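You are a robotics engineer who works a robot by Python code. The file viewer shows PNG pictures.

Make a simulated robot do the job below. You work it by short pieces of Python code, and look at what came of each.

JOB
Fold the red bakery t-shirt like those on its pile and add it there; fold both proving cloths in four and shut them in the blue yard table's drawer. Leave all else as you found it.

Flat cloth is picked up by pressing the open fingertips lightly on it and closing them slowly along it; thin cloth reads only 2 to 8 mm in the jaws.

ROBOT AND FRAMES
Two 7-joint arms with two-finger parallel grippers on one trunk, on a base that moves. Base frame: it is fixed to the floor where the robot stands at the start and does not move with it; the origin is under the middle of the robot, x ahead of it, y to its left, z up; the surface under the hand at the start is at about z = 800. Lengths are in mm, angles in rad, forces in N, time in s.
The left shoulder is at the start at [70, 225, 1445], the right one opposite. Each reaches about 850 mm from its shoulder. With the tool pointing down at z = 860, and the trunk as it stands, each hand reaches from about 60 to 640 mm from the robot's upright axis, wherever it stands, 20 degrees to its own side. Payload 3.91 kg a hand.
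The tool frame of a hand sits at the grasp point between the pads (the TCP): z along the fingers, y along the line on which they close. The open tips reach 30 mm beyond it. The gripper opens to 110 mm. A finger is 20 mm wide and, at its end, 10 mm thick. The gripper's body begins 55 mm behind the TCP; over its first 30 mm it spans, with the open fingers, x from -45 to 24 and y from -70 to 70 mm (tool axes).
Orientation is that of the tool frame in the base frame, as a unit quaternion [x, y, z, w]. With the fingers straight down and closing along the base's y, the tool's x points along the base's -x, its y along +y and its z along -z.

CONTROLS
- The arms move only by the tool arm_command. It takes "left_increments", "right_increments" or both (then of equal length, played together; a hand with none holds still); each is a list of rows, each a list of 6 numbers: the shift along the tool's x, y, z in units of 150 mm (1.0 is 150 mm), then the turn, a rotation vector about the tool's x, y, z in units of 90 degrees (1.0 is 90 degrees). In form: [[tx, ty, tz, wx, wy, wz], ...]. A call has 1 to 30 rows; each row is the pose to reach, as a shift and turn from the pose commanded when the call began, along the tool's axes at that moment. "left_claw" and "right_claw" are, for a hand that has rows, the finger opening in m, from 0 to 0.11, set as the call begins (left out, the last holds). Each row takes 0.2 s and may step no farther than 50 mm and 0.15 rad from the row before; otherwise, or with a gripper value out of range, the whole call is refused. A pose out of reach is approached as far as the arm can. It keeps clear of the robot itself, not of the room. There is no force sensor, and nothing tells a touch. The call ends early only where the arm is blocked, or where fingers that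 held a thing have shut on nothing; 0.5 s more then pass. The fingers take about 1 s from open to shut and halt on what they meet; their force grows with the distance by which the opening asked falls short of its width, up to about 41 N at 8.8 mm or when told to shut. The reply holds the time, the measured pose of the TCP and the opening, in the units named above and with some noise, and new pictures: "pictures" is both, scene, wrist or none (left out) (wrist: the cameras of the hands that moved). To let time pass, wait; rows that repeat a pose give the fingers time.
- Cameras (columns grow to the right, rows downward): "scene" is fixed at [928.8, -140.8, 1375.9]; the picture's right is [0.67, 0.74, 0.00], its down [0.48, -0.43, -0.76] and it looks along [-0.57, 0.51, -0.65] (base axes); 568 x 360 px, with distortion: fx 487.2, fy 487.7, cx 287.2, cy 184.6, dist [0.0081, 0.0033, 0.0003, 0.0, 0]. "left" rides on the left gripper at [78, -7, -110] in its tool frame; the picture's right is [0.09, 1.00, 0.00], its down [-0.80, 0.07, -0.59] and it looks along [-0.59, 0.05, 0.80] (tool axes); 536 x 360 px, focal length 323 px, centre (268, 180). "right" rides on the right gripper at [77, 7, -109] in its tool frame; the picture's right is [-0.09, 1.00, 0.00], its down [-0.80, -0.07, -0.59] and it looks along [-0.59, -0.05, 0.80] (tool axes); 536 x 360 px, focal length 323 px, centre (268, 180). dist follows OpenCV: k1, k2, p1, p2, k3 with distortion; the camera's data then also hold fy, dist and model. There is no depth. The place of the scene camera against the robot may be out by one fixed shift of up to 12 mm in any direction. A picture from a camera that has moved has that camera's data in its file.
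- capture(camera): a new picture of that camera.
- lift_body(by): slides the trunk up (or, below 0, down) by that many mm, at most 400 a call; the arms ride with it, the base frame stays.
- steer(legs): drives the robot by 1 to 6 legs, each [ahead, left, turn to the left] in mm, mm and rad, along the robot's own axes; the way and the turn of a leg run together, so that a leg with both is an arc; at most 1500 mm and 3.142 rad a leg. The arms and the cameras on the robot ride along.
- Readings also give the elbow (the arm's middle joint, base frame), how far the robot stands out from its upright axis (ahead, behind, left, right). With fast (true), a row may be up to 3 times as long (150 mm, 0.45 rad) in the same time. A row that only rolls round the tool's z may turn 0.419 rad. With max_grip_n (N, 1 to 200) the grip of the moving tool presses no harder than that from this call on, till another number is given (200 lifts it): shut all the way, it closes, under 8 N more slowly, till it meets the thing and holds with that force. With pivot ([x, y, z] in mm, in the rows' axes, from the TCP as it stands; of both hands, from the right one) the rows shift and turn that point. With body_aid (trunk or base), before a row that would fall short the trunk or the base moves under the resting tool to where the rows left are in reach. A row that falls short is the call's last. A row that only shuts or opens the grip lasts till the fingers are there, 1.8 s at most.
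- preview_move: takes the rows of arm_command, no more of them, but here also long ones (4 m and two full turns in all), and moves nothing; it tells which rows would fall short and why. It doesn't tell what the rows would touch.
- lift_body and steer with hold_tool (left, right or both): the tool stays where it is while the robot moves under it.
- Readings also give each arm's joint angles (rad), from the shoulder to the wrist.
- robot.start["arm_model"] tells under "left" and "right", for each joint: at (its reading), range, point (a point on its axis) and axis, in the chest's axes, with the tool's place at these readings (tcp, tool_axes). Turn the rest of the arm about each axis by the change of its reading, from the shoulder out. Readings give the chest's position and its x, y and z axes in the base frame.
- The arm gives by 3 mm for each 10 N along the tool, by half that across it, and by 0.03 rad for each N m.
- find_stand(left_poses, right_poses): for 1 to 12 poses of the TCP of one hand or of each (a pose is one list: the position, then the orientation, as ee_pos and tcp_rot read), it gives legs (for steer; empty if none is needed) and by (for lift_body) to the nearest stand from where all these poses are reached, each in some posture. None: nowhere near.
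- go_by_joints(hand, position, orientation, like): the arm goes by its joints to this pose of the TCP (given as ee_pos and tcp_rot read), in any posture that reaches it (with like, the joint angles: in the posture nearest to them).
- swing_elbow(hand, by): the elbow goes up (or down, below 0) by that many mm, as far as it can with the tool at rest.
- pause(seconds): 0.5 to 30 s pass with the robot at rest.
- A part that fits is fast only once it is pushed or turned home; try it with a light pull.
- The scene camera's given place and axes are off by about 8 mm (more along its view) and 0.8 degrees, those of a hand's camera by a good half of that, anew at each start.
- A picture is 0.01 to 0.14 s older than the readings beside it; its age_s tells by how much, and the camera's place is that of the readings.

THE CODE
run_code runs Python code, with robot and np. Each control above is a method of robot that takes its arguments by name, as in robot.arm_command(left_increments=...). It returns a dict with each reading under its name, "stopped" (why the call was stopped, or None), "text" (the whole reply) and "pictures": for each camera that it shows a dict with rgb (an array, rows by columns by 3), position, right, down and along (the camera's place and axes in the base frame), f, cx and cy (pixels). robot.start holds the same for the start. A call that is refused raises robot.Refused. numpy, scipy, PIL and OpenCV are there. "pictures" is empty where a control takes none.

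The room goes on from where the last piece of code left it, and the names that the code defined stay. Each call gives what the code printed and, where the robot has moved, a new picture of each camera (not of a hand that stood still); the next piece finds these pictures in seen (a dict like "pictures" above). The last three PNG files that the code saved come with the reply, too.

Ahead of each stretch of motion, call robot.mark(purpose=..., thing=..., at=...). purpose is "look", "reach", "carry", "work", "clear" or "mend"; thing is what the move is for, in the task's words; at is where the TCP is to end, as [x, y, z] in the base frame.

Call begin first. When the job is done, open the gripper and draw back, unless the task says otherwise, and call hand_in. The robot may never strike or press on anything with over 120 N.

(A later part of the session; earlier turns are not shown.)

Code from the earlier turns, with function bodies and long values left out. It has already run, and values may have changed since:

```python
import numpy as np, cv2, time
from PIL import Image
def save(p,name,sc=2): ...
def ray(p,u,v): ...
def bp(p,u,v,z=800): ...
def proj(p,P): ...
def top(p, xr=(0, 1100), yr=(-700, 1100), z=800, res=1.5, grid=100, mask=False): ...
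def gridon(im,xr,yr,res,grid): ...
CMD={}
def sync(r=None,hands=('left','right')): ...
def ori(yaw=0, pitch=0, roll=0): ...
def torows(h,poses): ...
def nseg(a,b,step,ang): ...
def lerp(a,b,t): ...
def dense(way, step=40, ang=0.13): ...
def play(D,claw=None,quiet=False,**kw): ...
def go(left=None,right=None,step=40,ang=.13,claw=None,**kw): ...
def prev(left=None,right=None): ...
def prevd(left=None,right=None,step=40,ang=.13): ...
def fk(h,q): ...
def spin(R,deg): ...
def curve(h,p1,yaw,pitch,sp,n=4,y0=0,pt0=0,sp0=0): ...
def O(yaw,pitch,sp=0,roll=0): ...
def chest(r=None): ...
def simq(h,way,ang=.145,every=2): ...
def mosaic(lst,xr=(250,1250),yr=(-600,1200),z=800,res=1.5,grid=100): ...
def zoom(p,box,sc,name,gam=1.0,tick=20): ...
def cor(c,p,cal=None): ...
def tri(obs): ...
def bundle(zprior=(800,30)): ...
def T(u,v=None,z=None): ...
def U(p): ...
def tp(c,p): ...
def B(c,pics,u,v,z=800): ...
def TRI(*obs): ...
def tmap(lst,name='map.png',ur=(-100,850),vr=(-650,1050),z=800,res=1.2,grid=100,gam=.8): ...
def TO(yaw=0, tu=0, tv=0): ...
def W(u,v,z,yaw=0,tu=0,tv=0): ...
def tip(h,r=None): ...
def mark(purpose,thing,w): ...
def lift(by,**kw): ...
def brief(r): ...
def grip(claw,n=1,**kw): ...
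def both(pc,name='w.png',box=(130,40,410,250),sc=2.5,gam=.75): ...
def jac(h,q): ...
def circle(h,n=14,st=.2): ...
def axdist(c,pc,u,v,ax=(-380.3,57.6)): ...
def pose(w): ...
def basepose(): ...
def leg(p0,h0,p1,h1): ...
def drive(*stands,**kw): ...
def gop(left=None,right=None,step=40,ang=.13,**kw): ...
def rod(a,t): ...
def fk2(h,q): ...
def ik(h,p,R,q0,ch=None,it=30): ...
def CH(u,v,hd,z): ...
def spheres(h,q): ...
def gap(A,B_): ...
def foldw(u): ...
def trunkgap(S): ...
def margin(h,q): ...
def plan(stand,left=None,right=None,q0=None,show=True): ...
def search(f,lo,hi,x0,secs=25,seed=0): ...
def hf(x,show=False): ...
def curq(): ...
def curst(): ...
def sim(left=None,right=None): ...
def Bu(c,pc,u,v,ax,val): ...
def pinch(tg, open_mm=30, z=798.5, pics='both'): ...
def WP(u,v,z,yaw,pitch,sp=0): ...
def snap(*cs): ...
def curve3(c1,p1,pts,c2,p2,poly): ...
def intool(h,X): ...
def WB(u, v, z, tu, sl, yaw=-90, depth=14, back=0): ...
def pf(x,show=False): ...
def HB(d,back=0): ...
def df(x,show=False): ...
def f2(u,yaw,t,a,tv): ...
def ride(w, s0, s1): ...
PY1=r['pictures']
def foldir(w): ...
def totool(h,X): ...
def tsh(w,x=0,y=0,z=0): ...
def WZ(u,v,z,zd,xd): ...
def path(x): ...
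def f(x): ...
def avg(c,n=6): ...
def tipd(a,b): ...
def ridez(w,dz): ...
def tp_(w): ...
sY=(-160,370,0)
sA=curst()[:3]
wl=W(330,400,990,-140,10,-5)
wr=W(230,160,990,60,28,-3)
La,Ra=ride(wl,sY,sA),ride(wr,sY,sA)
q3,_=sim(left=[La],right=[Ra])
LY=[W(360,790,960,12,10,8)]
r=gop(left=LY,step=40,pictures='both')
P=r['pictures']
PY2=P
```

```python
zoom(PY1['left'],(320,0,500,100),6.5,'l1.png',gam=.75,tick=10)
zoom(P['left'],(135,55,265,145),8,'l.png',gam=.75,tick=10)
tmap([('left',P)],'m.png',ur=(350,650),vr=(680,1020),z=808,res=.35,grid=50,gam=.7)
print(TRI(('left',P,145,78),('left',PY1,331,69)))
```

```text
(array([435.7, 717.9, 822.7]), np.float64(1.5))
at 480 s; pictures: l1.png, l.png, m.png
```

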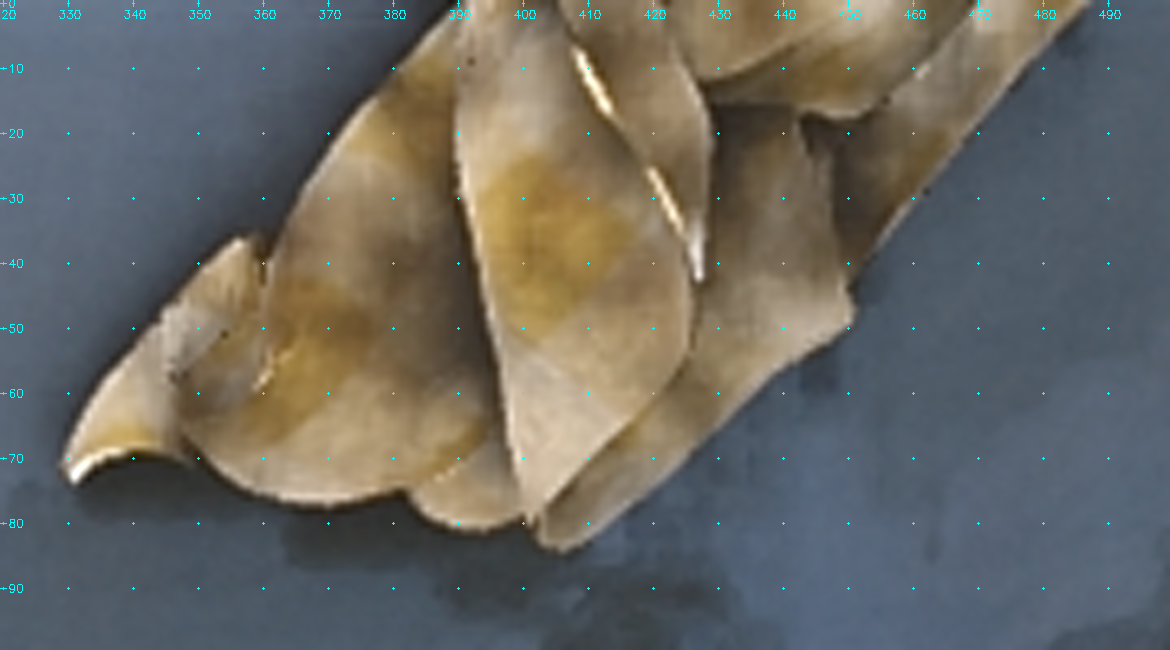

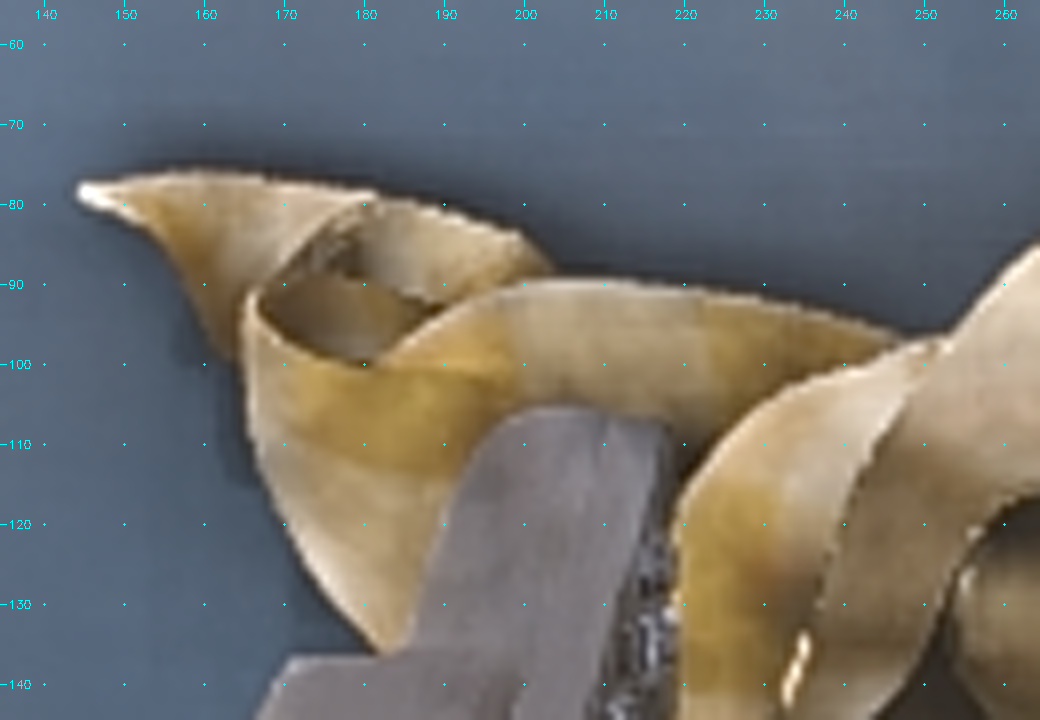

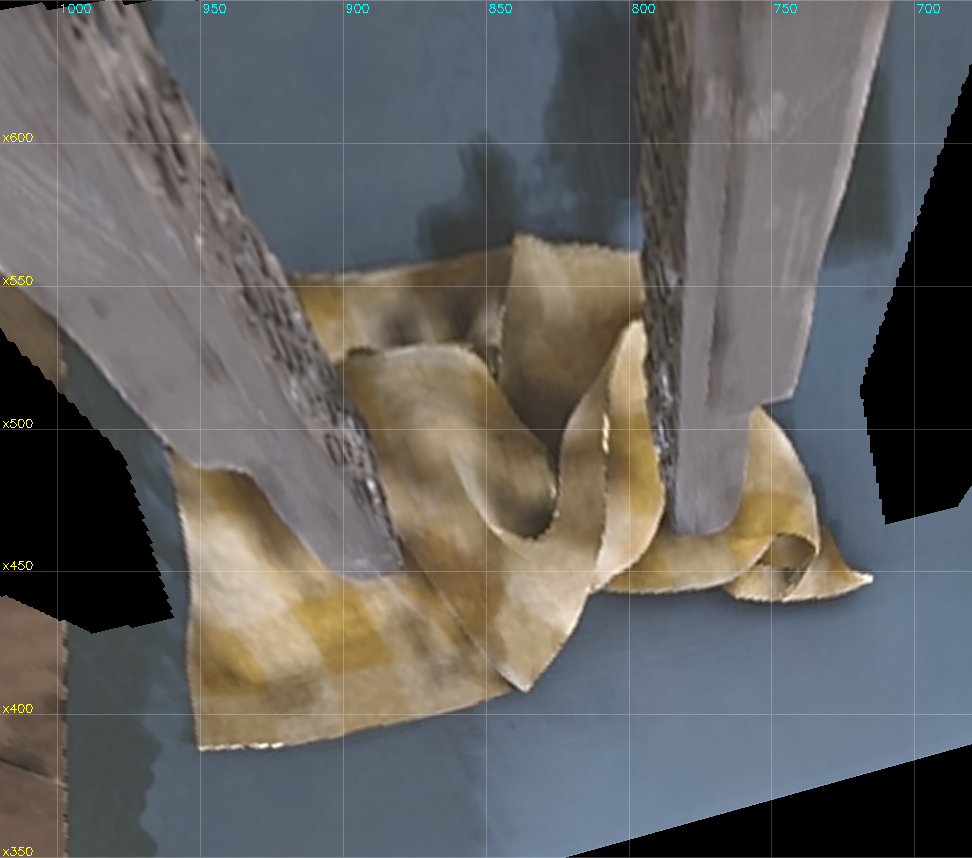

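```python
LY=[W(420,690,872,70,18,24)]
LD_=[W(439,727,812,70,18,24),W(440,640,830,65,20,15),W(410,470,830,45,18,5),W(290,410,830,5,15,0)]
sim(left=LY+LD_);prevd(left=LY+LD_);
print(robot.start['arm_model']['left']['joints'][6] if 'joints' in robot.start['arm_model']['left'] else robot.start['arm_model']['left'].keys())
```

```text
0 l [ 1.   1.  -1.3  1.3 -1.1 -0.4  1.9] e0.00 elb[  50  830 1330] gap 999 trunk 122 joint 125
1 l [ 0.8  0.5 -1.2  1.  -0.7 -0.9  2.7] e0.00 elb[  90  730 1250] gap 999 trunk 91 joint 39
2 l [ 0.8  0.3 -1.3  0.5 -0.5 -0.7  2.5] e0.00 elb[ 110  680 1240] gap 999 trunk 75 joint 10
3 l [ 0.8  0.4 -1.3  0.8 -0.6 -0.7  2.6] e0.00 elb[ 100  690 1240] gap 999 trunk 79 joint 33
4 l [ 0.8  0.2 -1.3  0.8 -0.7 -0.7  2.5] e0.00 elb[ 120  630 1230] gap 999 trunk 62 joint 54
5 l [ 0.8  0.3 -1.6  1.3 -0.8 -0.7  2.3] e0.00 elb[ 110  670 1230] gap 999 trunk 68 joint 82
25 rows: every row is in reach
dict_keys(['at', 'range', 'point', 'axis', 'slides', 'tcp', 'tool_axes'])
at 480 s; pictures: scene
```

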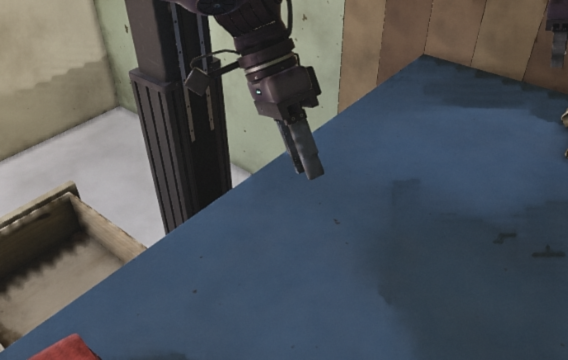

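```python
mark('reach','checked proving cloth',LD_[0])
r=gop(left=LY,step=35,claw={'left':.032},pictures='both');P=r['pictures'];P['left']=avg('left',3);PY3=P
zoom(P['left'],(150,40,400,230),4.5,'l.png',gam=.75,tick=10)
```

```text
9 rows: every row is in reach
t 483.4 stopped None
  left tip [421.2 689.  872. ] cmd [420. 690. 872.] w 31.6 dR 0.003 q [ 0.74  0.54 -1.12  1.05 -0.71 -1.    2.68] elb [  84.  739. 1236.]
  right tip [233.2 170.6 991.4] cmd [232.7 171.2 991.6] w 35.4 dR 0.003 q [ 0.39  1.12 -1.04  2.23 -0.79 -1.07  0.98] elb [ -14. -114. 1295.]
  base [-162.  366.] hd 1.6 chest z 1427.8
at 483 s; pictures: scene, left, l.png
```

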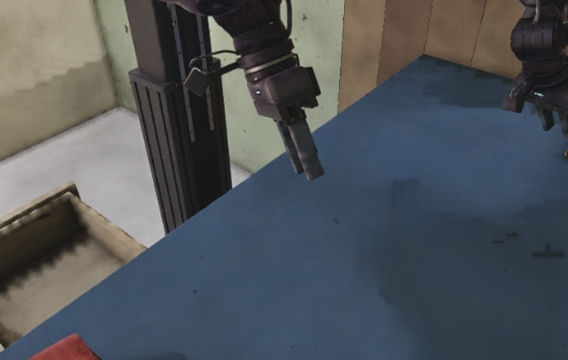

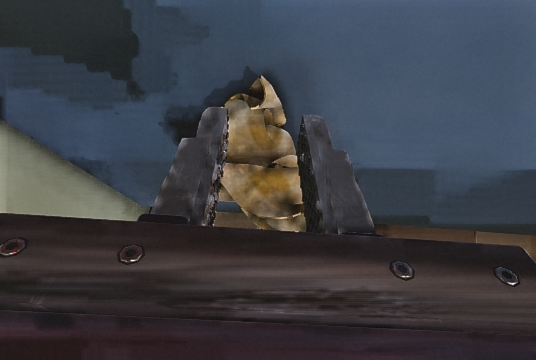

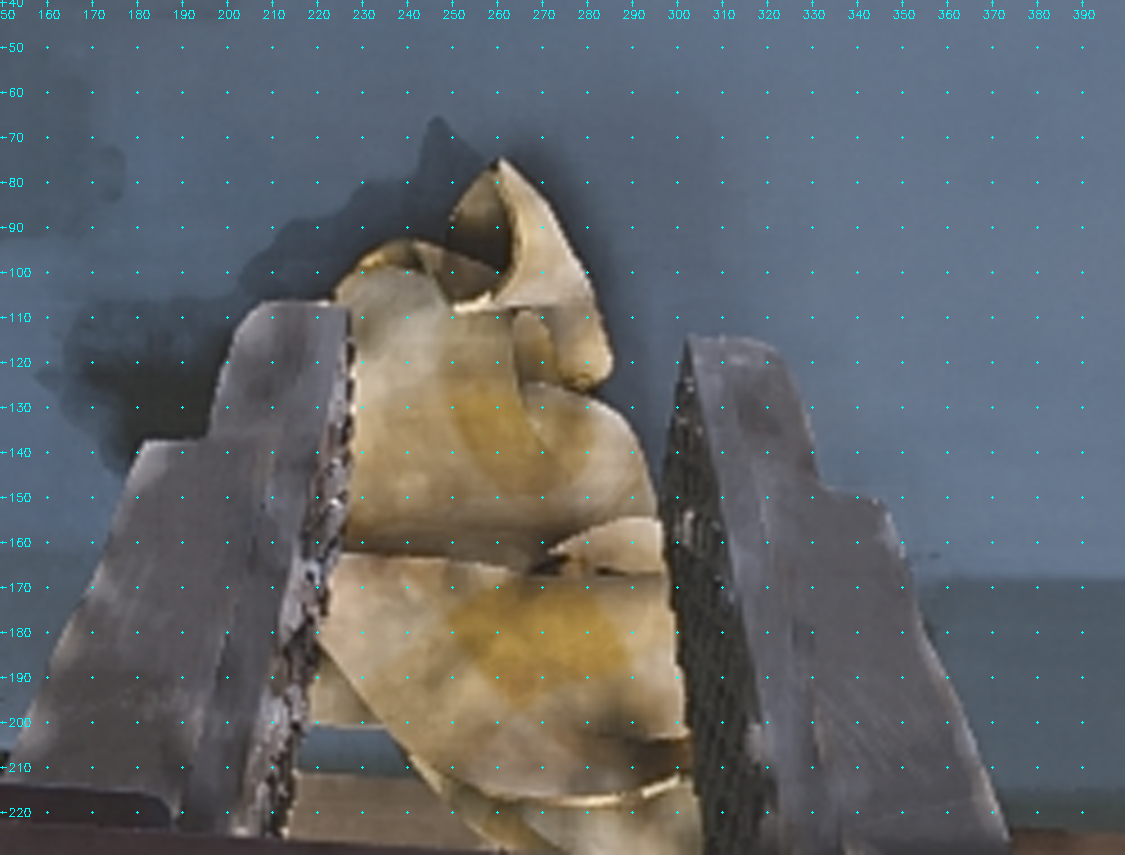

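```python
print(TRI(('left',PY2,145,78),('left',PY3,261,75)),TRI(('left',PY2,145,78),('left',PY1,330,73)),TRI(('left',PY3,261,75),('left',PY1,330,73)))
for a in [(145,78),(166,91),(163,98),(180,80),(181,100),(160,77),(199,84),(200,90)]:
    for b in [(261,75),(250,108),(264,97),(250,88),(241,94),(224,106),(285,120),(263,125),(276,108),(290,135),(232,97)]:
        X,e=TRI(('left',PY2,*a),('left',PY3,*b))
        if e<2.2:print(a,b,X,round(e,1))
zoom(P['left'],(210,60,310,150),10,'l.png',gam=.7,tick=10)
```

```text
(array([445.3, 715.6, 810.2]), np.float64(0.3)) (array([443.1, 716. , 814.2]), np.float64(0.2)) (array([446. , 716.4, 809.8]), np.float64(0.8))
(145, 78) (261, 75) [445.3 715.6 810.2] 0.3
(145, 78) (285, 120) [424.4 720.  842.6] 0.3
(145, 78) (276, 108) [430.8 718.8 834. ] 1.1
(145, 78) (290, 135) [419.4 721.3 851.8] 1.6
(166, 91) (250, 88) [460.5 733.6 802.8] 0.8
(163, 98) (250, 108) [455.8 732.9 821.4] 1.1
(163, 98) (241, 94) [465.  731.9 809.2] 1.3
(163, 98) (263, 125) [444.5 733.9 835.5] 0.0
(180, 80) (261, 75) [460.4 744.5 780. ] 1.1
(180, 80) (285, 120) [433.7 745.6 822.4] 1.6
(181, 100) (250, 108) [464.2 748.3 808.2] 1.5
(181, 100) (241, 94) [474.7 748.1 794.1] 1.8
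(181, 100) (263, 125) [451.3 748.5 824.5] 0.5
(160, 77) (261, 75) [450.5 727.  797.8] 1.3
(160, 77) (285, 120) [427.6 730.2 834.1] 1.9
(199, 84) (261, 75) [471.8 764.  760.6] 0.2
(199, 84) (285, 120) [440.8 762.2 810.1] 0.8
(199, 84) (276, 108) [449.8 762.7 797.4] 1.6
(199, 84) (290, 135) [433.5 761.8 823.5] 2.1
(200, 90) (264, 97) [464.2 765.2 783.9] 0.7
(200, 90) (276, 108) [452.7 764.3 797.7] 1.4
(200, 90) (290, 135) [436.1 763.2 823.9] 0.8
at 483 s; pictures: l.png
```

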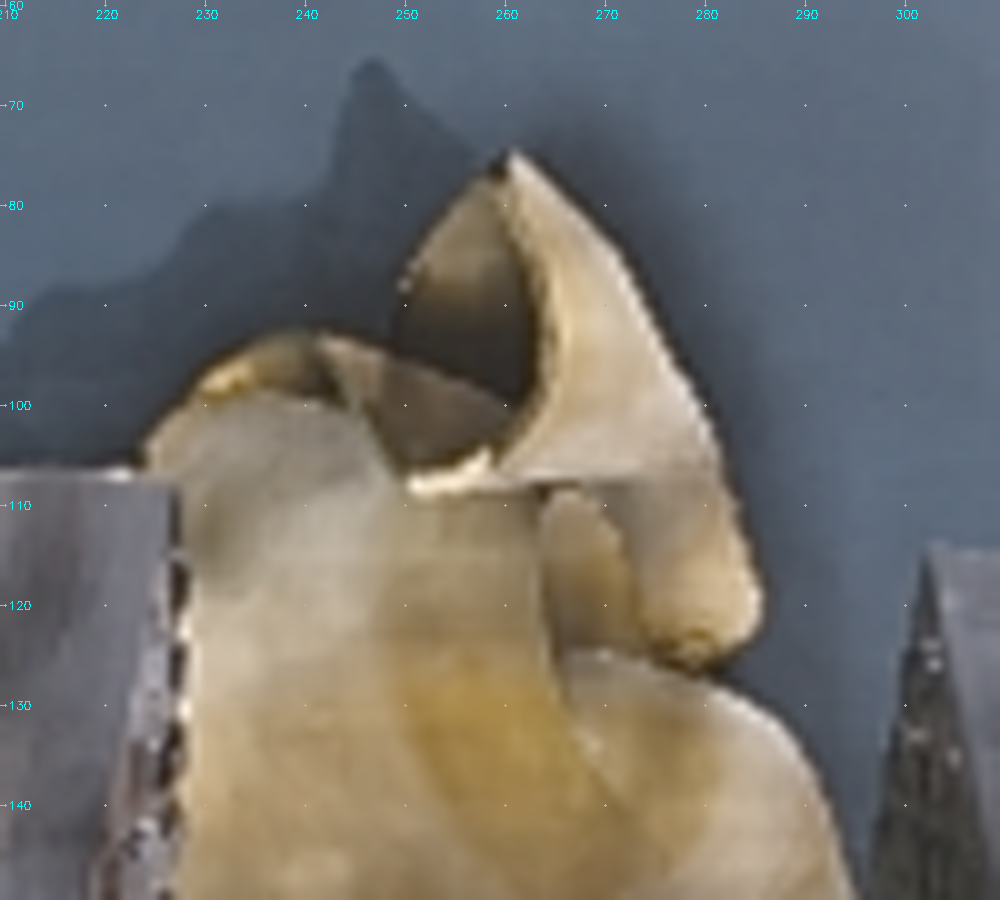

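```python
G=W(448,729,806.5,62,16,30)
mark('reach','checked proving cloth',G)
r=gop(left=[tsh(G,0,0,-20),G],step=[25,8],pictures='wrist');Pa=r['pictures']
r=grip({'left':0},max_grip_n=200,pictures='wrist');P=r['pictures']
Image.fromarray(np.hstack([cv2.resize((255*(p['left']['rgb'][40:230,170:370]/255.)**.75).astype(np.uint8),None,fx=3.5,fy=3.5,interpolation=cv2.INTER_CUBIC) for p in (Pa,P)])).save('l.png')
```

```text
6 rows: every row is in reach
t 485.1 stopped None
  left tip [451.6 726.3 805.5] cmd [448.  729.  806.5] w 31.6 dR 0.004 q [ 0.85  0.12 -1.23  0.17 -0.37 -0.7   2.19] elb [ 131.  618. 1234.]
  right tip [232.9 169.5 991.2] cmd [232.7 171.2 991.6] w 35.4 dR 0.003 q [ 0.39  1.12 -1.04  2.23 -0.79 -1.07  0.98] elb [ -14. -114. 1296.]
  base [-162.  366.] hd 1.6 chest z 1427.9
t 486.0 stopped None
  left tip [451.4 726.8 805.6] cmd [448.  729.  806.5] w 1.9 dR 0.004 q [ 0.85  0.13 -1.24  0.19 -0.39 -0.71  2.22] elb [ 131.  621. 1234.]
  right tip [233.1 170.1 991.4] cmd [232.7 171.2 991.6] w 35.4 dR 0.003 q [ 0.39  1.12 -1.04  2.23 -0.79 -1.07  0.98] elb [ -14. -114. 1296.]
  base [-162.  366.] hd 1.6 chest z 1427.8
at 486 s; pictures: scene, left, l.png
```

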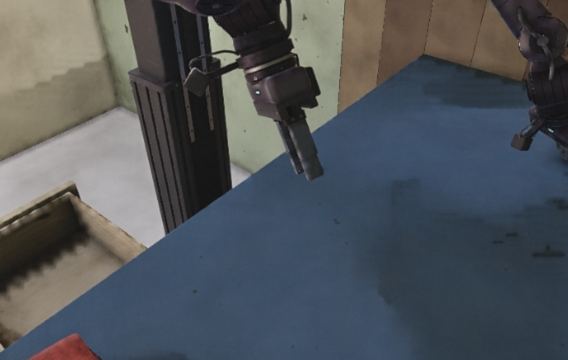

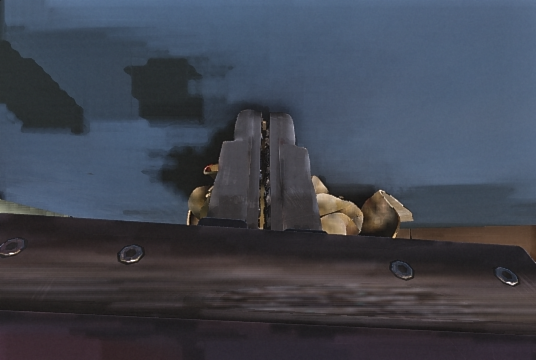

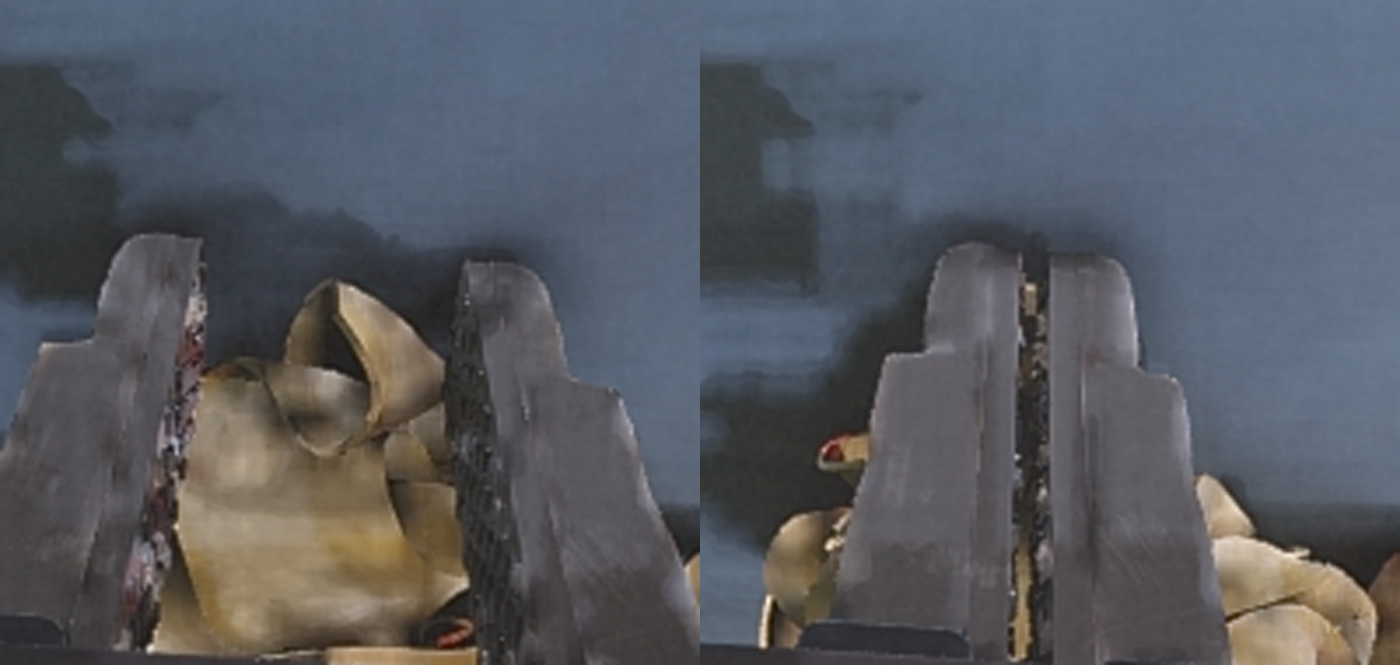

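```python
LD_=[W(440,700,825,62,18,26),W(420,520,828,55,20,12),W(360,430,828,30,18,4),W(260,420,828,-5,14,-4)]
sim(left=LD_,right=[CMD['right']]*4)
mark('carry','checked proving cloth',LD_[-1])
r=gop(left=LD_,step=30,pictures='both');P=r['pictures'];P['scene']=avg('scene');P['right']=avg('right',2);PY4=P
zoom(P['scene'],(380,110,568,300),5.5,'s.png',gam=.75,tick=10)
tmap([('scene',P)],'m.png',ur=(200,620),vr=(250,650),z=812,res=.45,grid=50,gam=.75)
```

```text
0 l [ 0.8  0.1 -1.   0.1 -0.2 -0.7  1.9] e0.00 elb[ 120  610 1230] | r [ 0.4  1.1 -1.   2.2 -0.8 -1.1  1. ] e0.00 elb[ -10 -110 1290] gap 325 trunk 54 joint -49
1 l [ 0.9  0.3 -1.4  0.6 -0.6 -0.8  2.5] e0.00 elb[ 120  670 1240] | r [ 0.4  1.1 -1.   2.2 -0.8 -1.1  1. ] e0.00 elb[ -10 -110 1290] gap 383 trunk 74 joint 20
2 l [ 0.8  0.2 -1.3  0.8 -0.6 -0.8  2.6] e0.00 elb[ 110  650 1230] | r [ 0.4  1.1 -1.   2.2 -0.8 -1.1  1. ] e0.00 elb[ -10 -110 1290] gap 237 trunk 65 joint 39
3 l [ 0.8  0.2 -1.5  1.  -0.7 -0.8  2.5] e0.00 elb[ 110  640 1230] | r [ 0.4  1.1 -1.   2.2 -0.8 -1.1  1. ] e0.00 elb[ -10 -110 1290] gap 173 trunk 64 joint 61
4 l [ 0.9  0.4 -1.7  1.4 -0.7 -0.7  2.2] e0.00 elb[ 110  700 1240] | r [ 0.4  1.1 -1.   2.2 -0.8 -1.1  1. ] e0.00 elb[ -10 -110 1290] gap 163 trunk 71 joint 61
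17 rows: every row is in reach
t 490.0 stopped None
  left tip [260.9 418.  828. ] cmd [260. 420. 828.] w 1.9 dR 0.005 q [ 0.78  0.42 -1.6   1.41 -0.74 -0.73  2.09] elb [  98.  704. 1229.]
  right tip [233.4 169.8 991.1] cmd [232.7 171.2 991.6] w 35.4 dR 0.003 q [ 0.39  1.12 -1.04  2.23 -0.78 -1.07  0.97] elb [ -14. -114. 1296.]
  base [-162.  366.] hd 1.6 chest z 1429.0
at 490 s; pictures: scene, left, s.png, m.png
```

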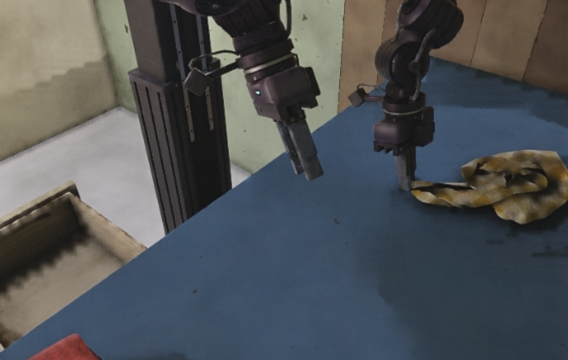

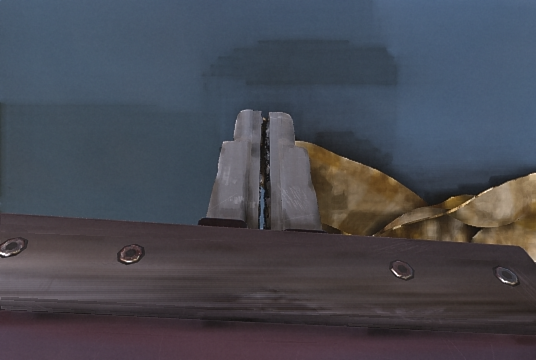

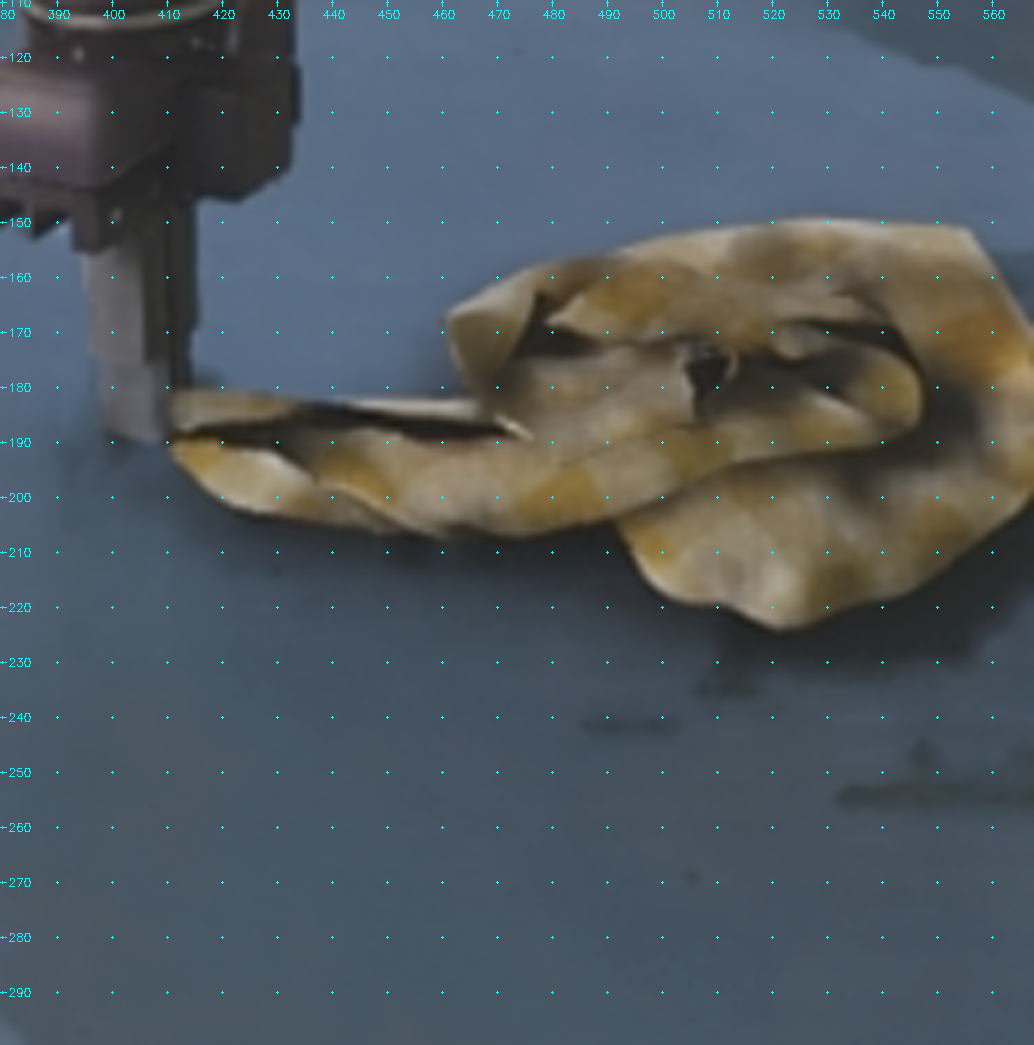

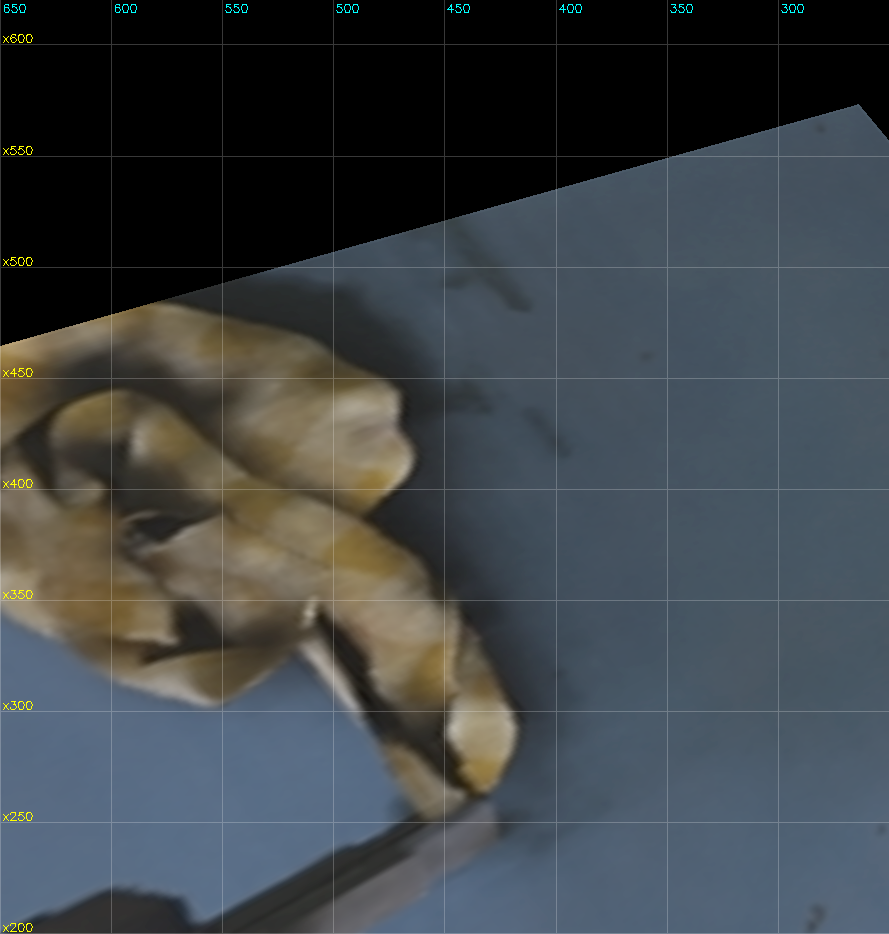

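```python
print(B('scene',P,556,152,803))
L1=[W(250,425,875,-5,14,-4),W(310,590,920,-50,14,-2),W(350,720,900,-85,12,0)]
R1=[W(233,200,980,55,28,-3),W(230,320,920,35,28,4),W(230,410,865,15,28,8)]
sim(left=L1,right=R1)
mark('reach','checked proving cloth',R1[-1])
grip({'left':.03},quiet=True)
r=gop(left=L1,right=R1,step=35,claw={'right':.032},pictures='both');P=snap();P['scene']=avg('scene');PY5=P
zoom(P['scene'],(360,130,480,230),8,'s.png',gam=.75,tick=10)
zoom(P['right'],(180,40,400,230),4.5,'r.png',gam=.75,tick=10)
```

```text
[424.2 730.7 803. ]
0 l [ 0.8  0.4 -1.6  1.4 -0.7 -0.7  2.1] e0.00 elb[  90  700 1230] | r [ 0.4  1.1 -1.   2.2 -0.8 -1.1  1. ] e0.00 elb[ -10 -110 1290] gap 163 trunk 82 joint 62
1 l [ 0.8  0.5 -1.5  1.6 -0.9 -0.8  2.2] e0.00 elb[  90  720 1240] | r [ 0.4  0.9 -1.   2.1 -0.9 -1.2  1.1] e0.00 elb[   0  -90 1260] gap 120 trunk 88 joint 73
2 l [ 1.1  0.9 -1.7  1.6 -0.9 -0.5  1.3] e0.00 elb[  80  810 1330] | r [ 0.5  0.7 -1.4  1.9 -0.3 -1.2  1.1] e0.00 elb[  30  -30 1210] gap 125 trunk 96 joint 83
3 l [ 1.2  0.9 -1.9  1.3 -0.8 -0.2  0.5] e0.00 elb[  80  820 1350] | r [ 0.4  0.4 -1.5  1.6 -0.  -1.1  1.3] e0.00 elb[  40   50 1170] gap 187 trunk 82 joint 105
14 rows: every row is in reach
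t 495.0 stopped None
  left tip [351.2 719.  899.6] cmd [350. 720. 900.] w 30.0 dR 0.008 q [ 1.2   0.92 -1.84  1.38 -0.77 -0.19  0.48] elb [  78.  828. 1353.]
  right tip [231.  409.9 865.2] cmd [230. 410. 865.] w 31.6 dR 0.003 q [ 0.43  0.41 -1.47  1.62  0.02 -1.09  1.25] elb [  39.   49. 1173.]
  base [-162.  366.] hd 1.6 chest z 1429.4
at 495 s; pictures: scene, right, left, s.png, r.png
```

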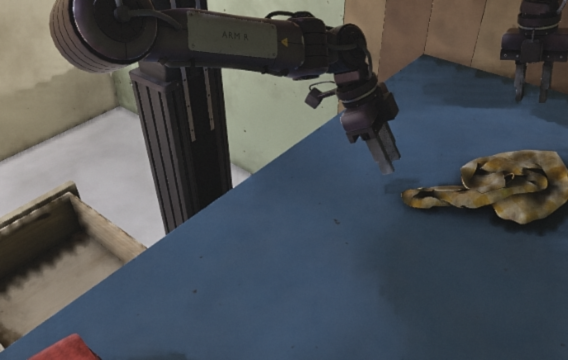

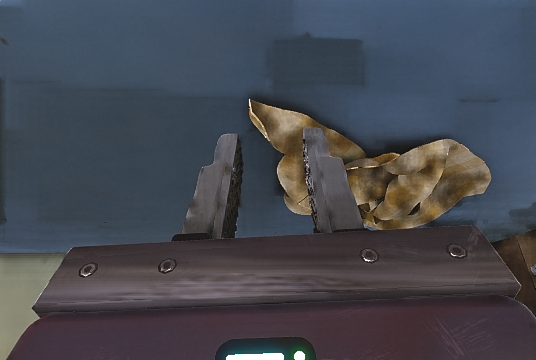

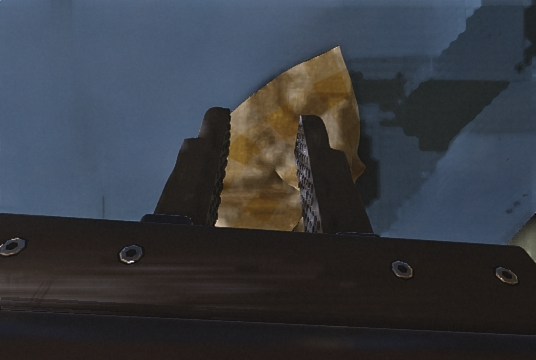

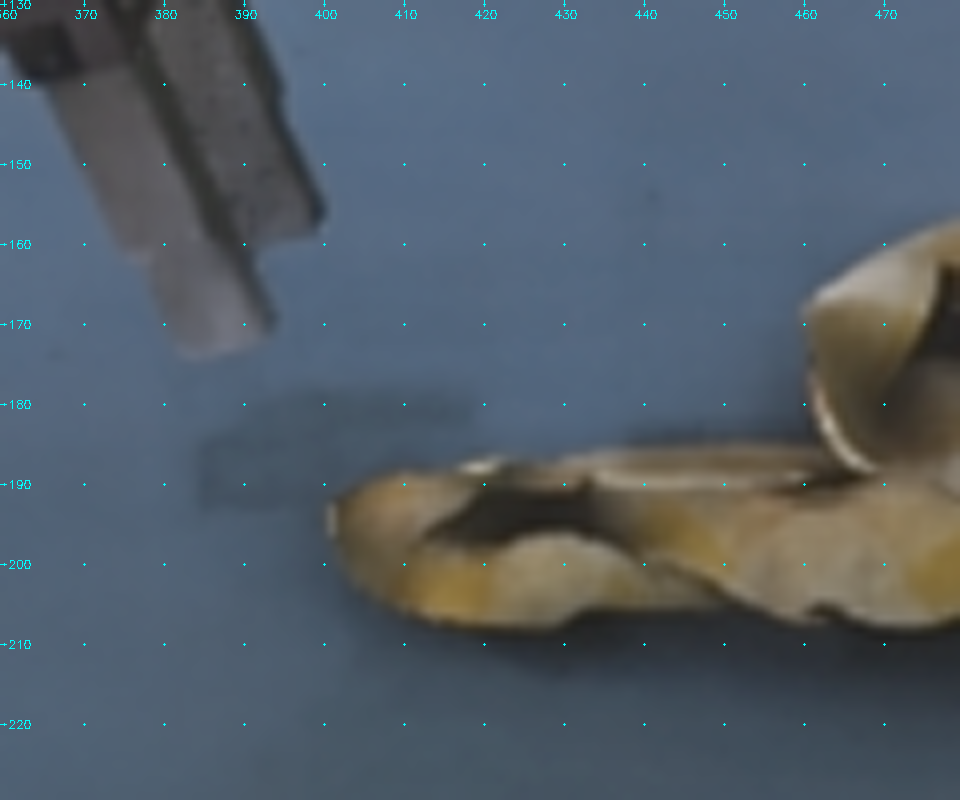

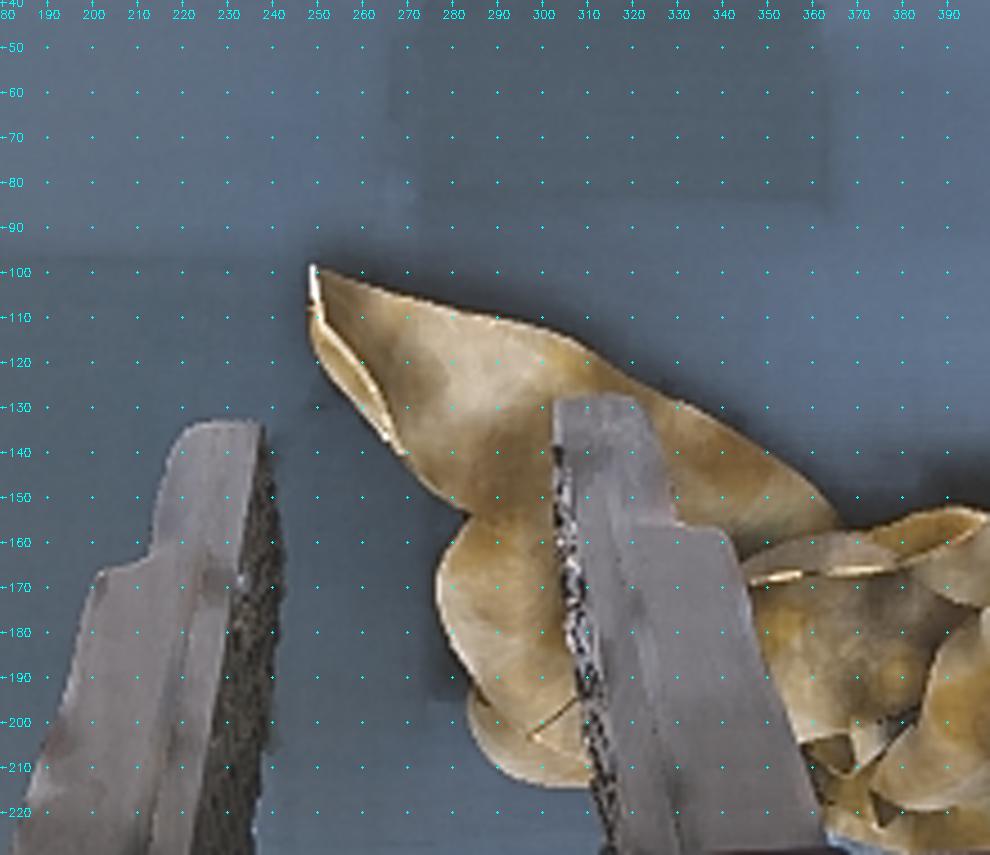

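```python
print(TRI(('right',P,249,99),('scene',P,401,196)),TRI(('right',P,250,108),('scene',P,403,191)),TRI(('right',P,269,140),('scene',P,421,187)))
print(B('right',P,280,108,803),B('right',P,302,113,803))
print(TRI(('left',P,339,47),('scene',P,556,152)),B('left',P,339,47,803),B('left',P,300,63,803),B('left',P,270,81,803),B('left',P,352,85,803))
zoom(P['left'],(200,20,400,230),4.5,'l.png',gam=.65,tick=10)
```

```text
(array([258.3, 403.7, 813.8]), np.float64(1.7)) (array([258.3, 405.3, 822.7]), np.float64(3.8)) (array([281.7, 422.4, 832.1]), np.float64(4.2))
[277.2 428.8 803. ] [281.1 447.  803. ]
(array([424.1, 735.4, 800.4]), np.float64(0.5)) [423.1 736.1 803. ] [396.8 721.8 803. ] [377.1 706.4 803. ] [443.4 709.5 803. ]
at 495 s; pictures: l.png
```

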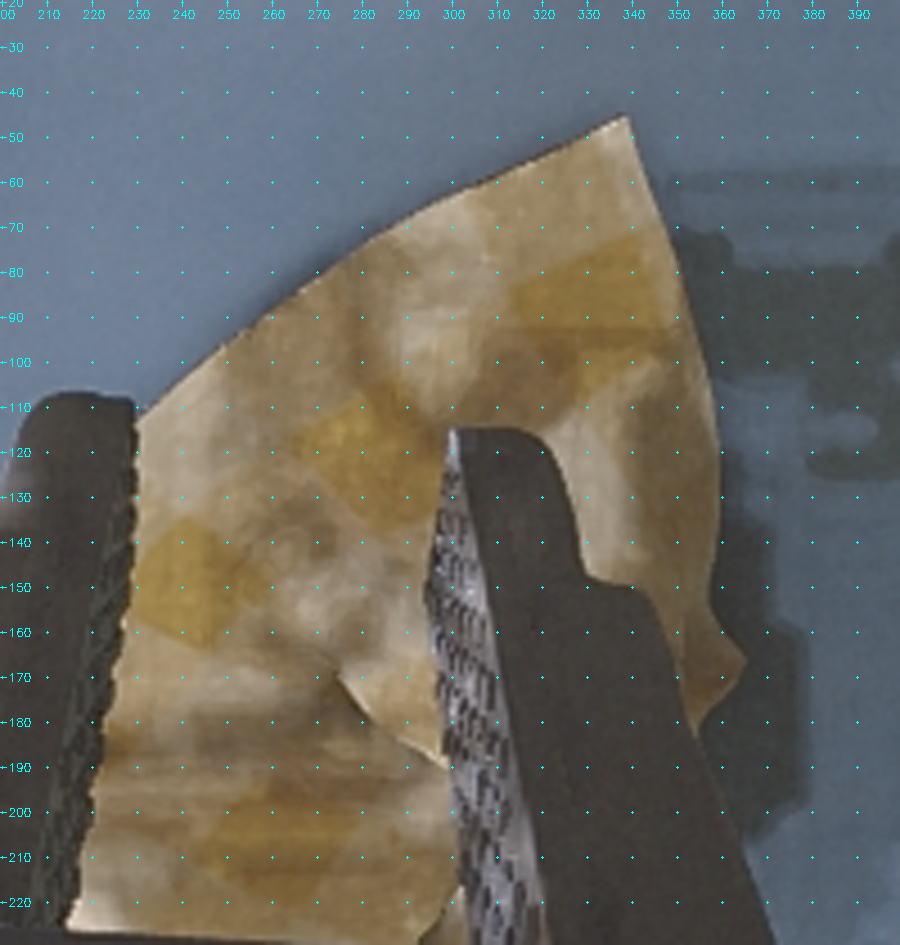

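```python
G=W(272,414,811,30,26,15)
mark('reach','checked proving cloth',G)
r=gop(right=[tsh(G,0,0,-25),G],step=[25,10],pictures='wrist');Pa=r['pictures']
r=grip({'right':0},max_grip_n=200,pictures='wrist');Pb=r['pictures']
Image.fromarray(np.hstack([cv2.resize((255*(p['right']['rgb'][40:230,170:370]/255.)**.75).astype(np.uint8),None,fx=3.5,fy=3.5,interpolation=cv2.INTER_CUBIC) for p in (Pa,Pb)])).save('r.png')
if r['right_width']>1.2:
    R2=[W(255,370,830,40,24,15),W(185,200,830,65,16,15)]
    L2=[W(345,685,895,-95,10,0),W(320,555,865,-125,3,0)]
    mark('carry','checked proving cloth',R2[-1])
    r=gop(left=L2,right=R2,step=30,pictures='both');P=r['pictures'];PY6=P
    zoom(P['scene'],(280,140,520,300),4.5,'s.png',gam=.75,tick=10)
    zoom(P['left'],(130,0,400,230),4,'l.png',gam=.65,tick=10)
```

```text
6 rows: every row is in reach
t 496.7 stopped None
  left tip [351.  718.8 899.4] cmd [350. 720. 900.] w 30.0 dR 0.008 q [ 1.2   0.92 -1.84  1.38 -0.77 -0.19  0.48] elb [  77.  828. 1353.]
  right tip [273.1 413.6 811.1] cmd [272. 414. 811.] w 31.6 dR 0.003 q [ 0.5   0.35 -1.47  1.35 -0.12 -0.75  1.14] elb [  58.   64. 1177.]
  base [-162.  366.] hd 1.6 chest z 1428.7
t 497.7 stopped None
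  left tip [350.9 718.9 899.3] cmd [350. 720. 900.] w 30.0 dR 0.008 q [ 1.2   0.92 -1.84  1.38 -0.77 -0.19  0.48] elb [  77.  828. 1353.]
  right tip [273.2 414.  811.3] cmd [272. 414. 811.] w 1.9 dR 0.003 q [ 0.5   0.35 -1.47  1.35 -0.12 -0.76  1.14] elb [  59.   65. 1177.]
  base [-162.  366.] hd 1.6 chest z 1428.7
9 rows: every row is in reach
t 500.1 stopped None
  left tip [320.5 552.9 864.6] cmd [320. 555. 865.] w 30.0 dR 0.007 q [ 1.22  0.5  -1.96  1.3  -0.91 -0.19  0.16] elb [ 151.  732. 1327.]
  right tip [186.  198.2 830.4] cmd [185. 200. 830.] w 1.9 dR 0.005 q [ 0.57  1.02 -1.62  1.8  -0.24 -0.5   0.71] elb [  15.  -96. 1281.]
  base [-162.  366.] hd 1.6 chest z 1428.0
at 500 s; pictures: scene, right, left, r.png, s.png, l.png
```

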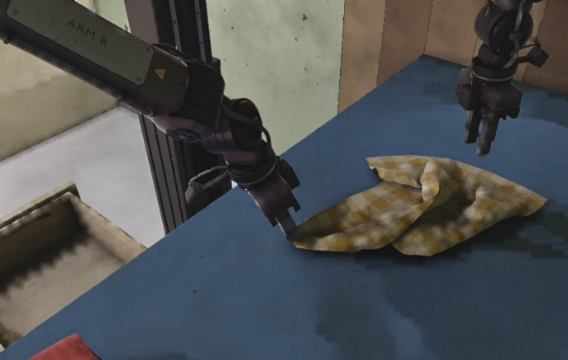

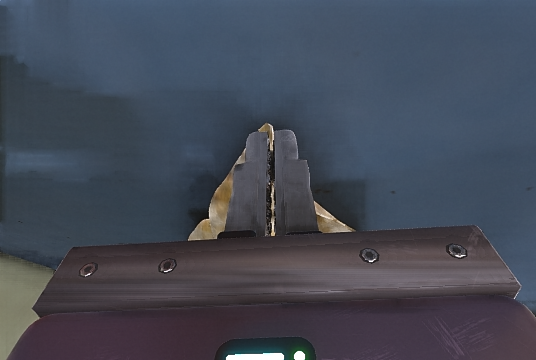

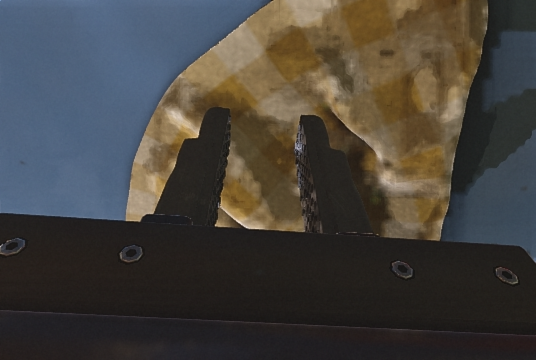

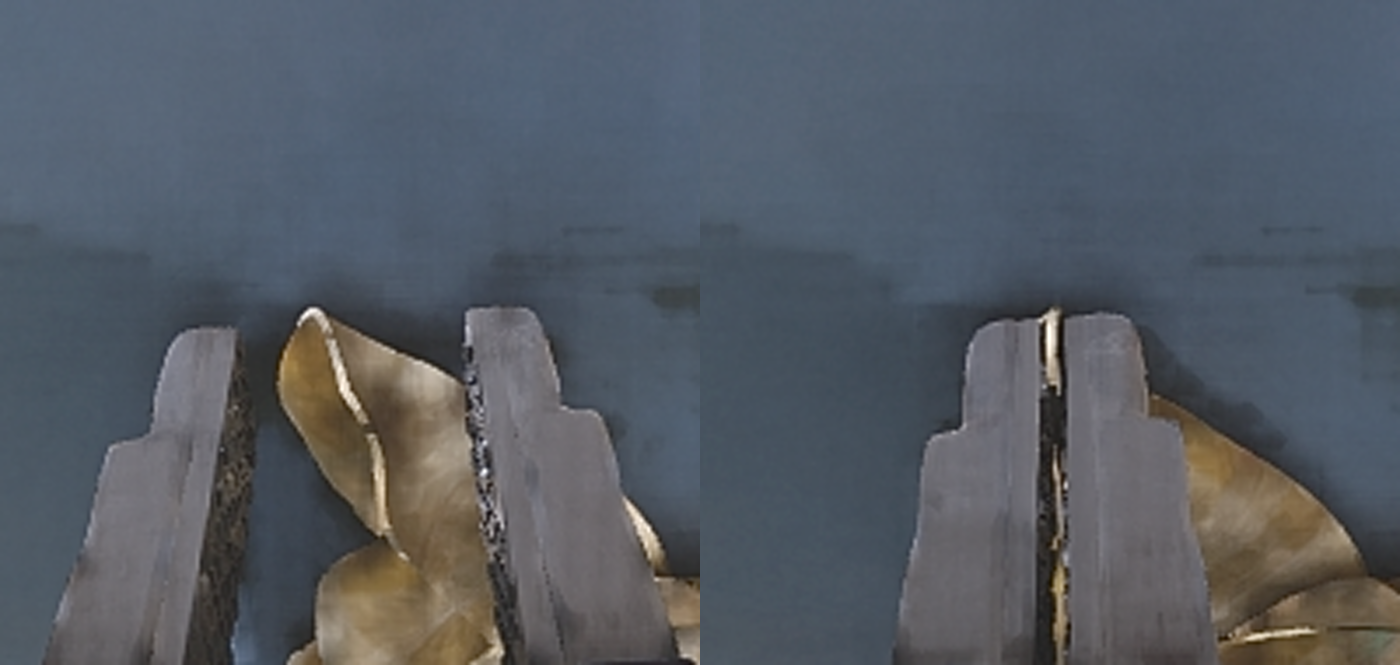

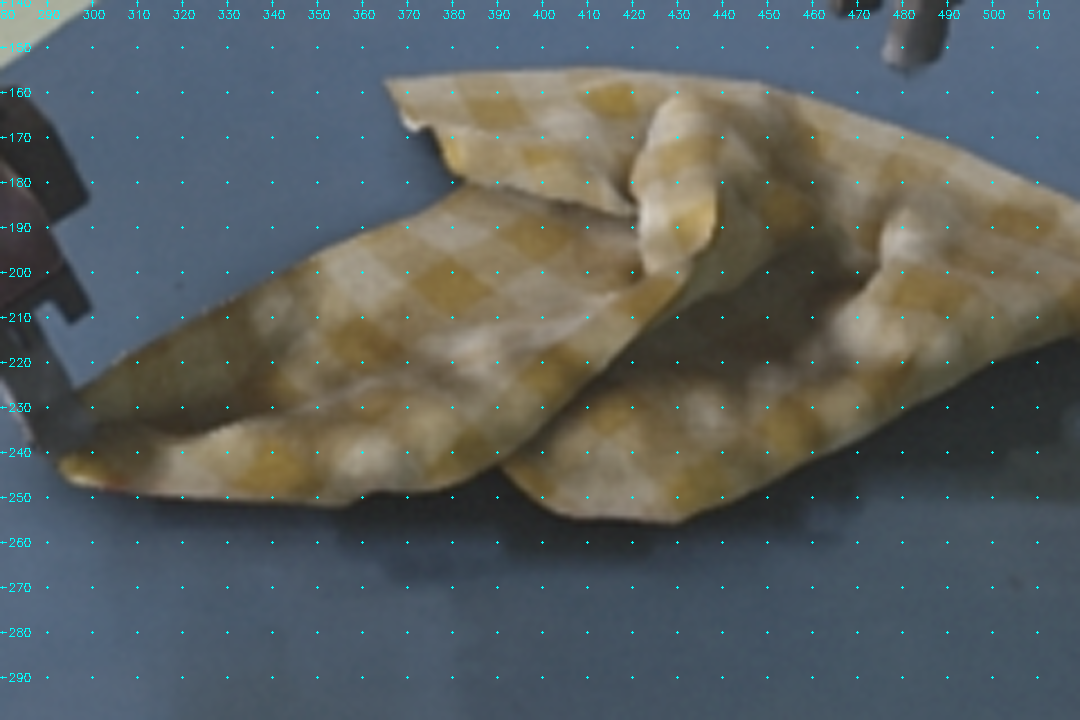

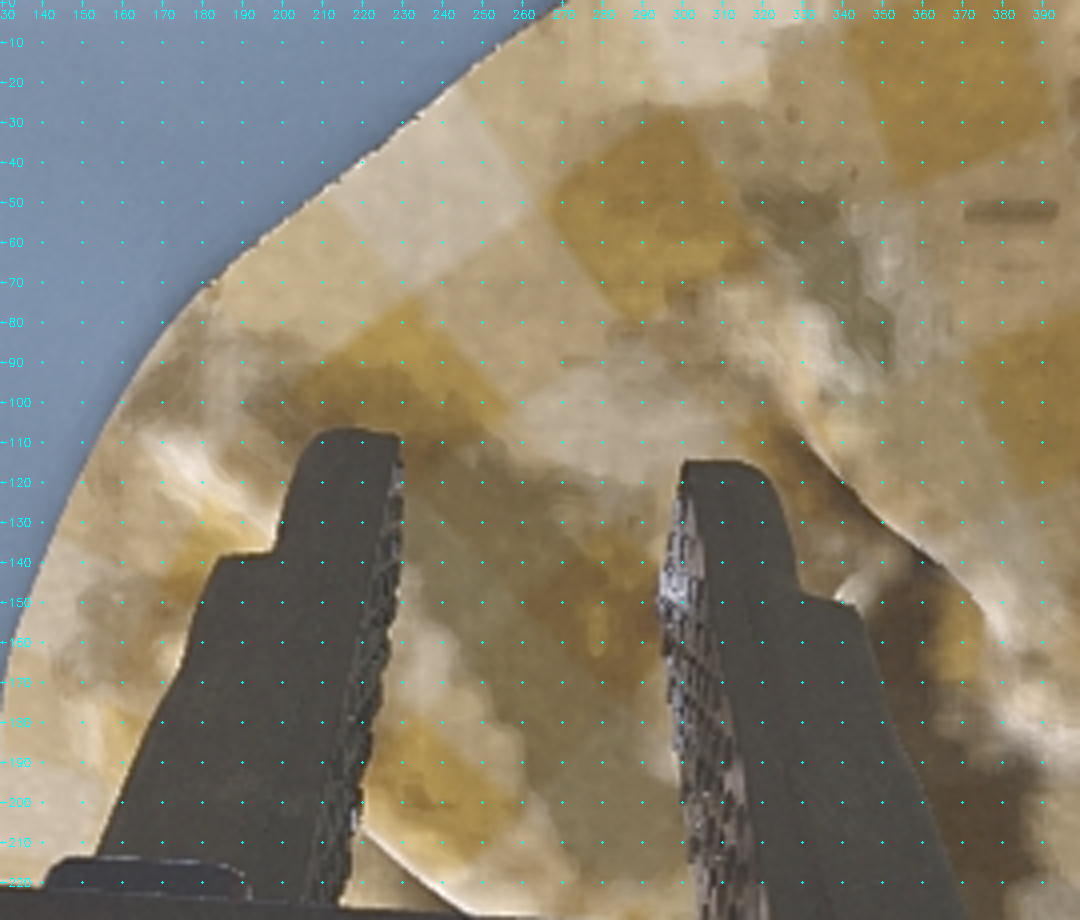

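```python
P['scene']=avg('scene')
tmap([('scene',P)],'m.png',ur=(100,520),vr=(170,650),z=804,res=.45,grid=50,gam=.75)
for b in [(365,157),(547,201),(410,155),(450,158),(371,168),(383,181),(420,188)]:print(b,B('scene',P,*b,802))
```

```text
(365, 157) [139.8 477.6 802. ]
(547, 201) [457.5 569.8 802. ]
(410, 155) [205.1 539.7 802. ]
(450, 158) [270.5 580.5 802. ]
(371, 168) [167.9 454.8 802. ]
(383, 181) [206.1 435.2 802. ]
(420, 188) [268.6 460.4 802. ]
at 500 s; pictures: m.png
```

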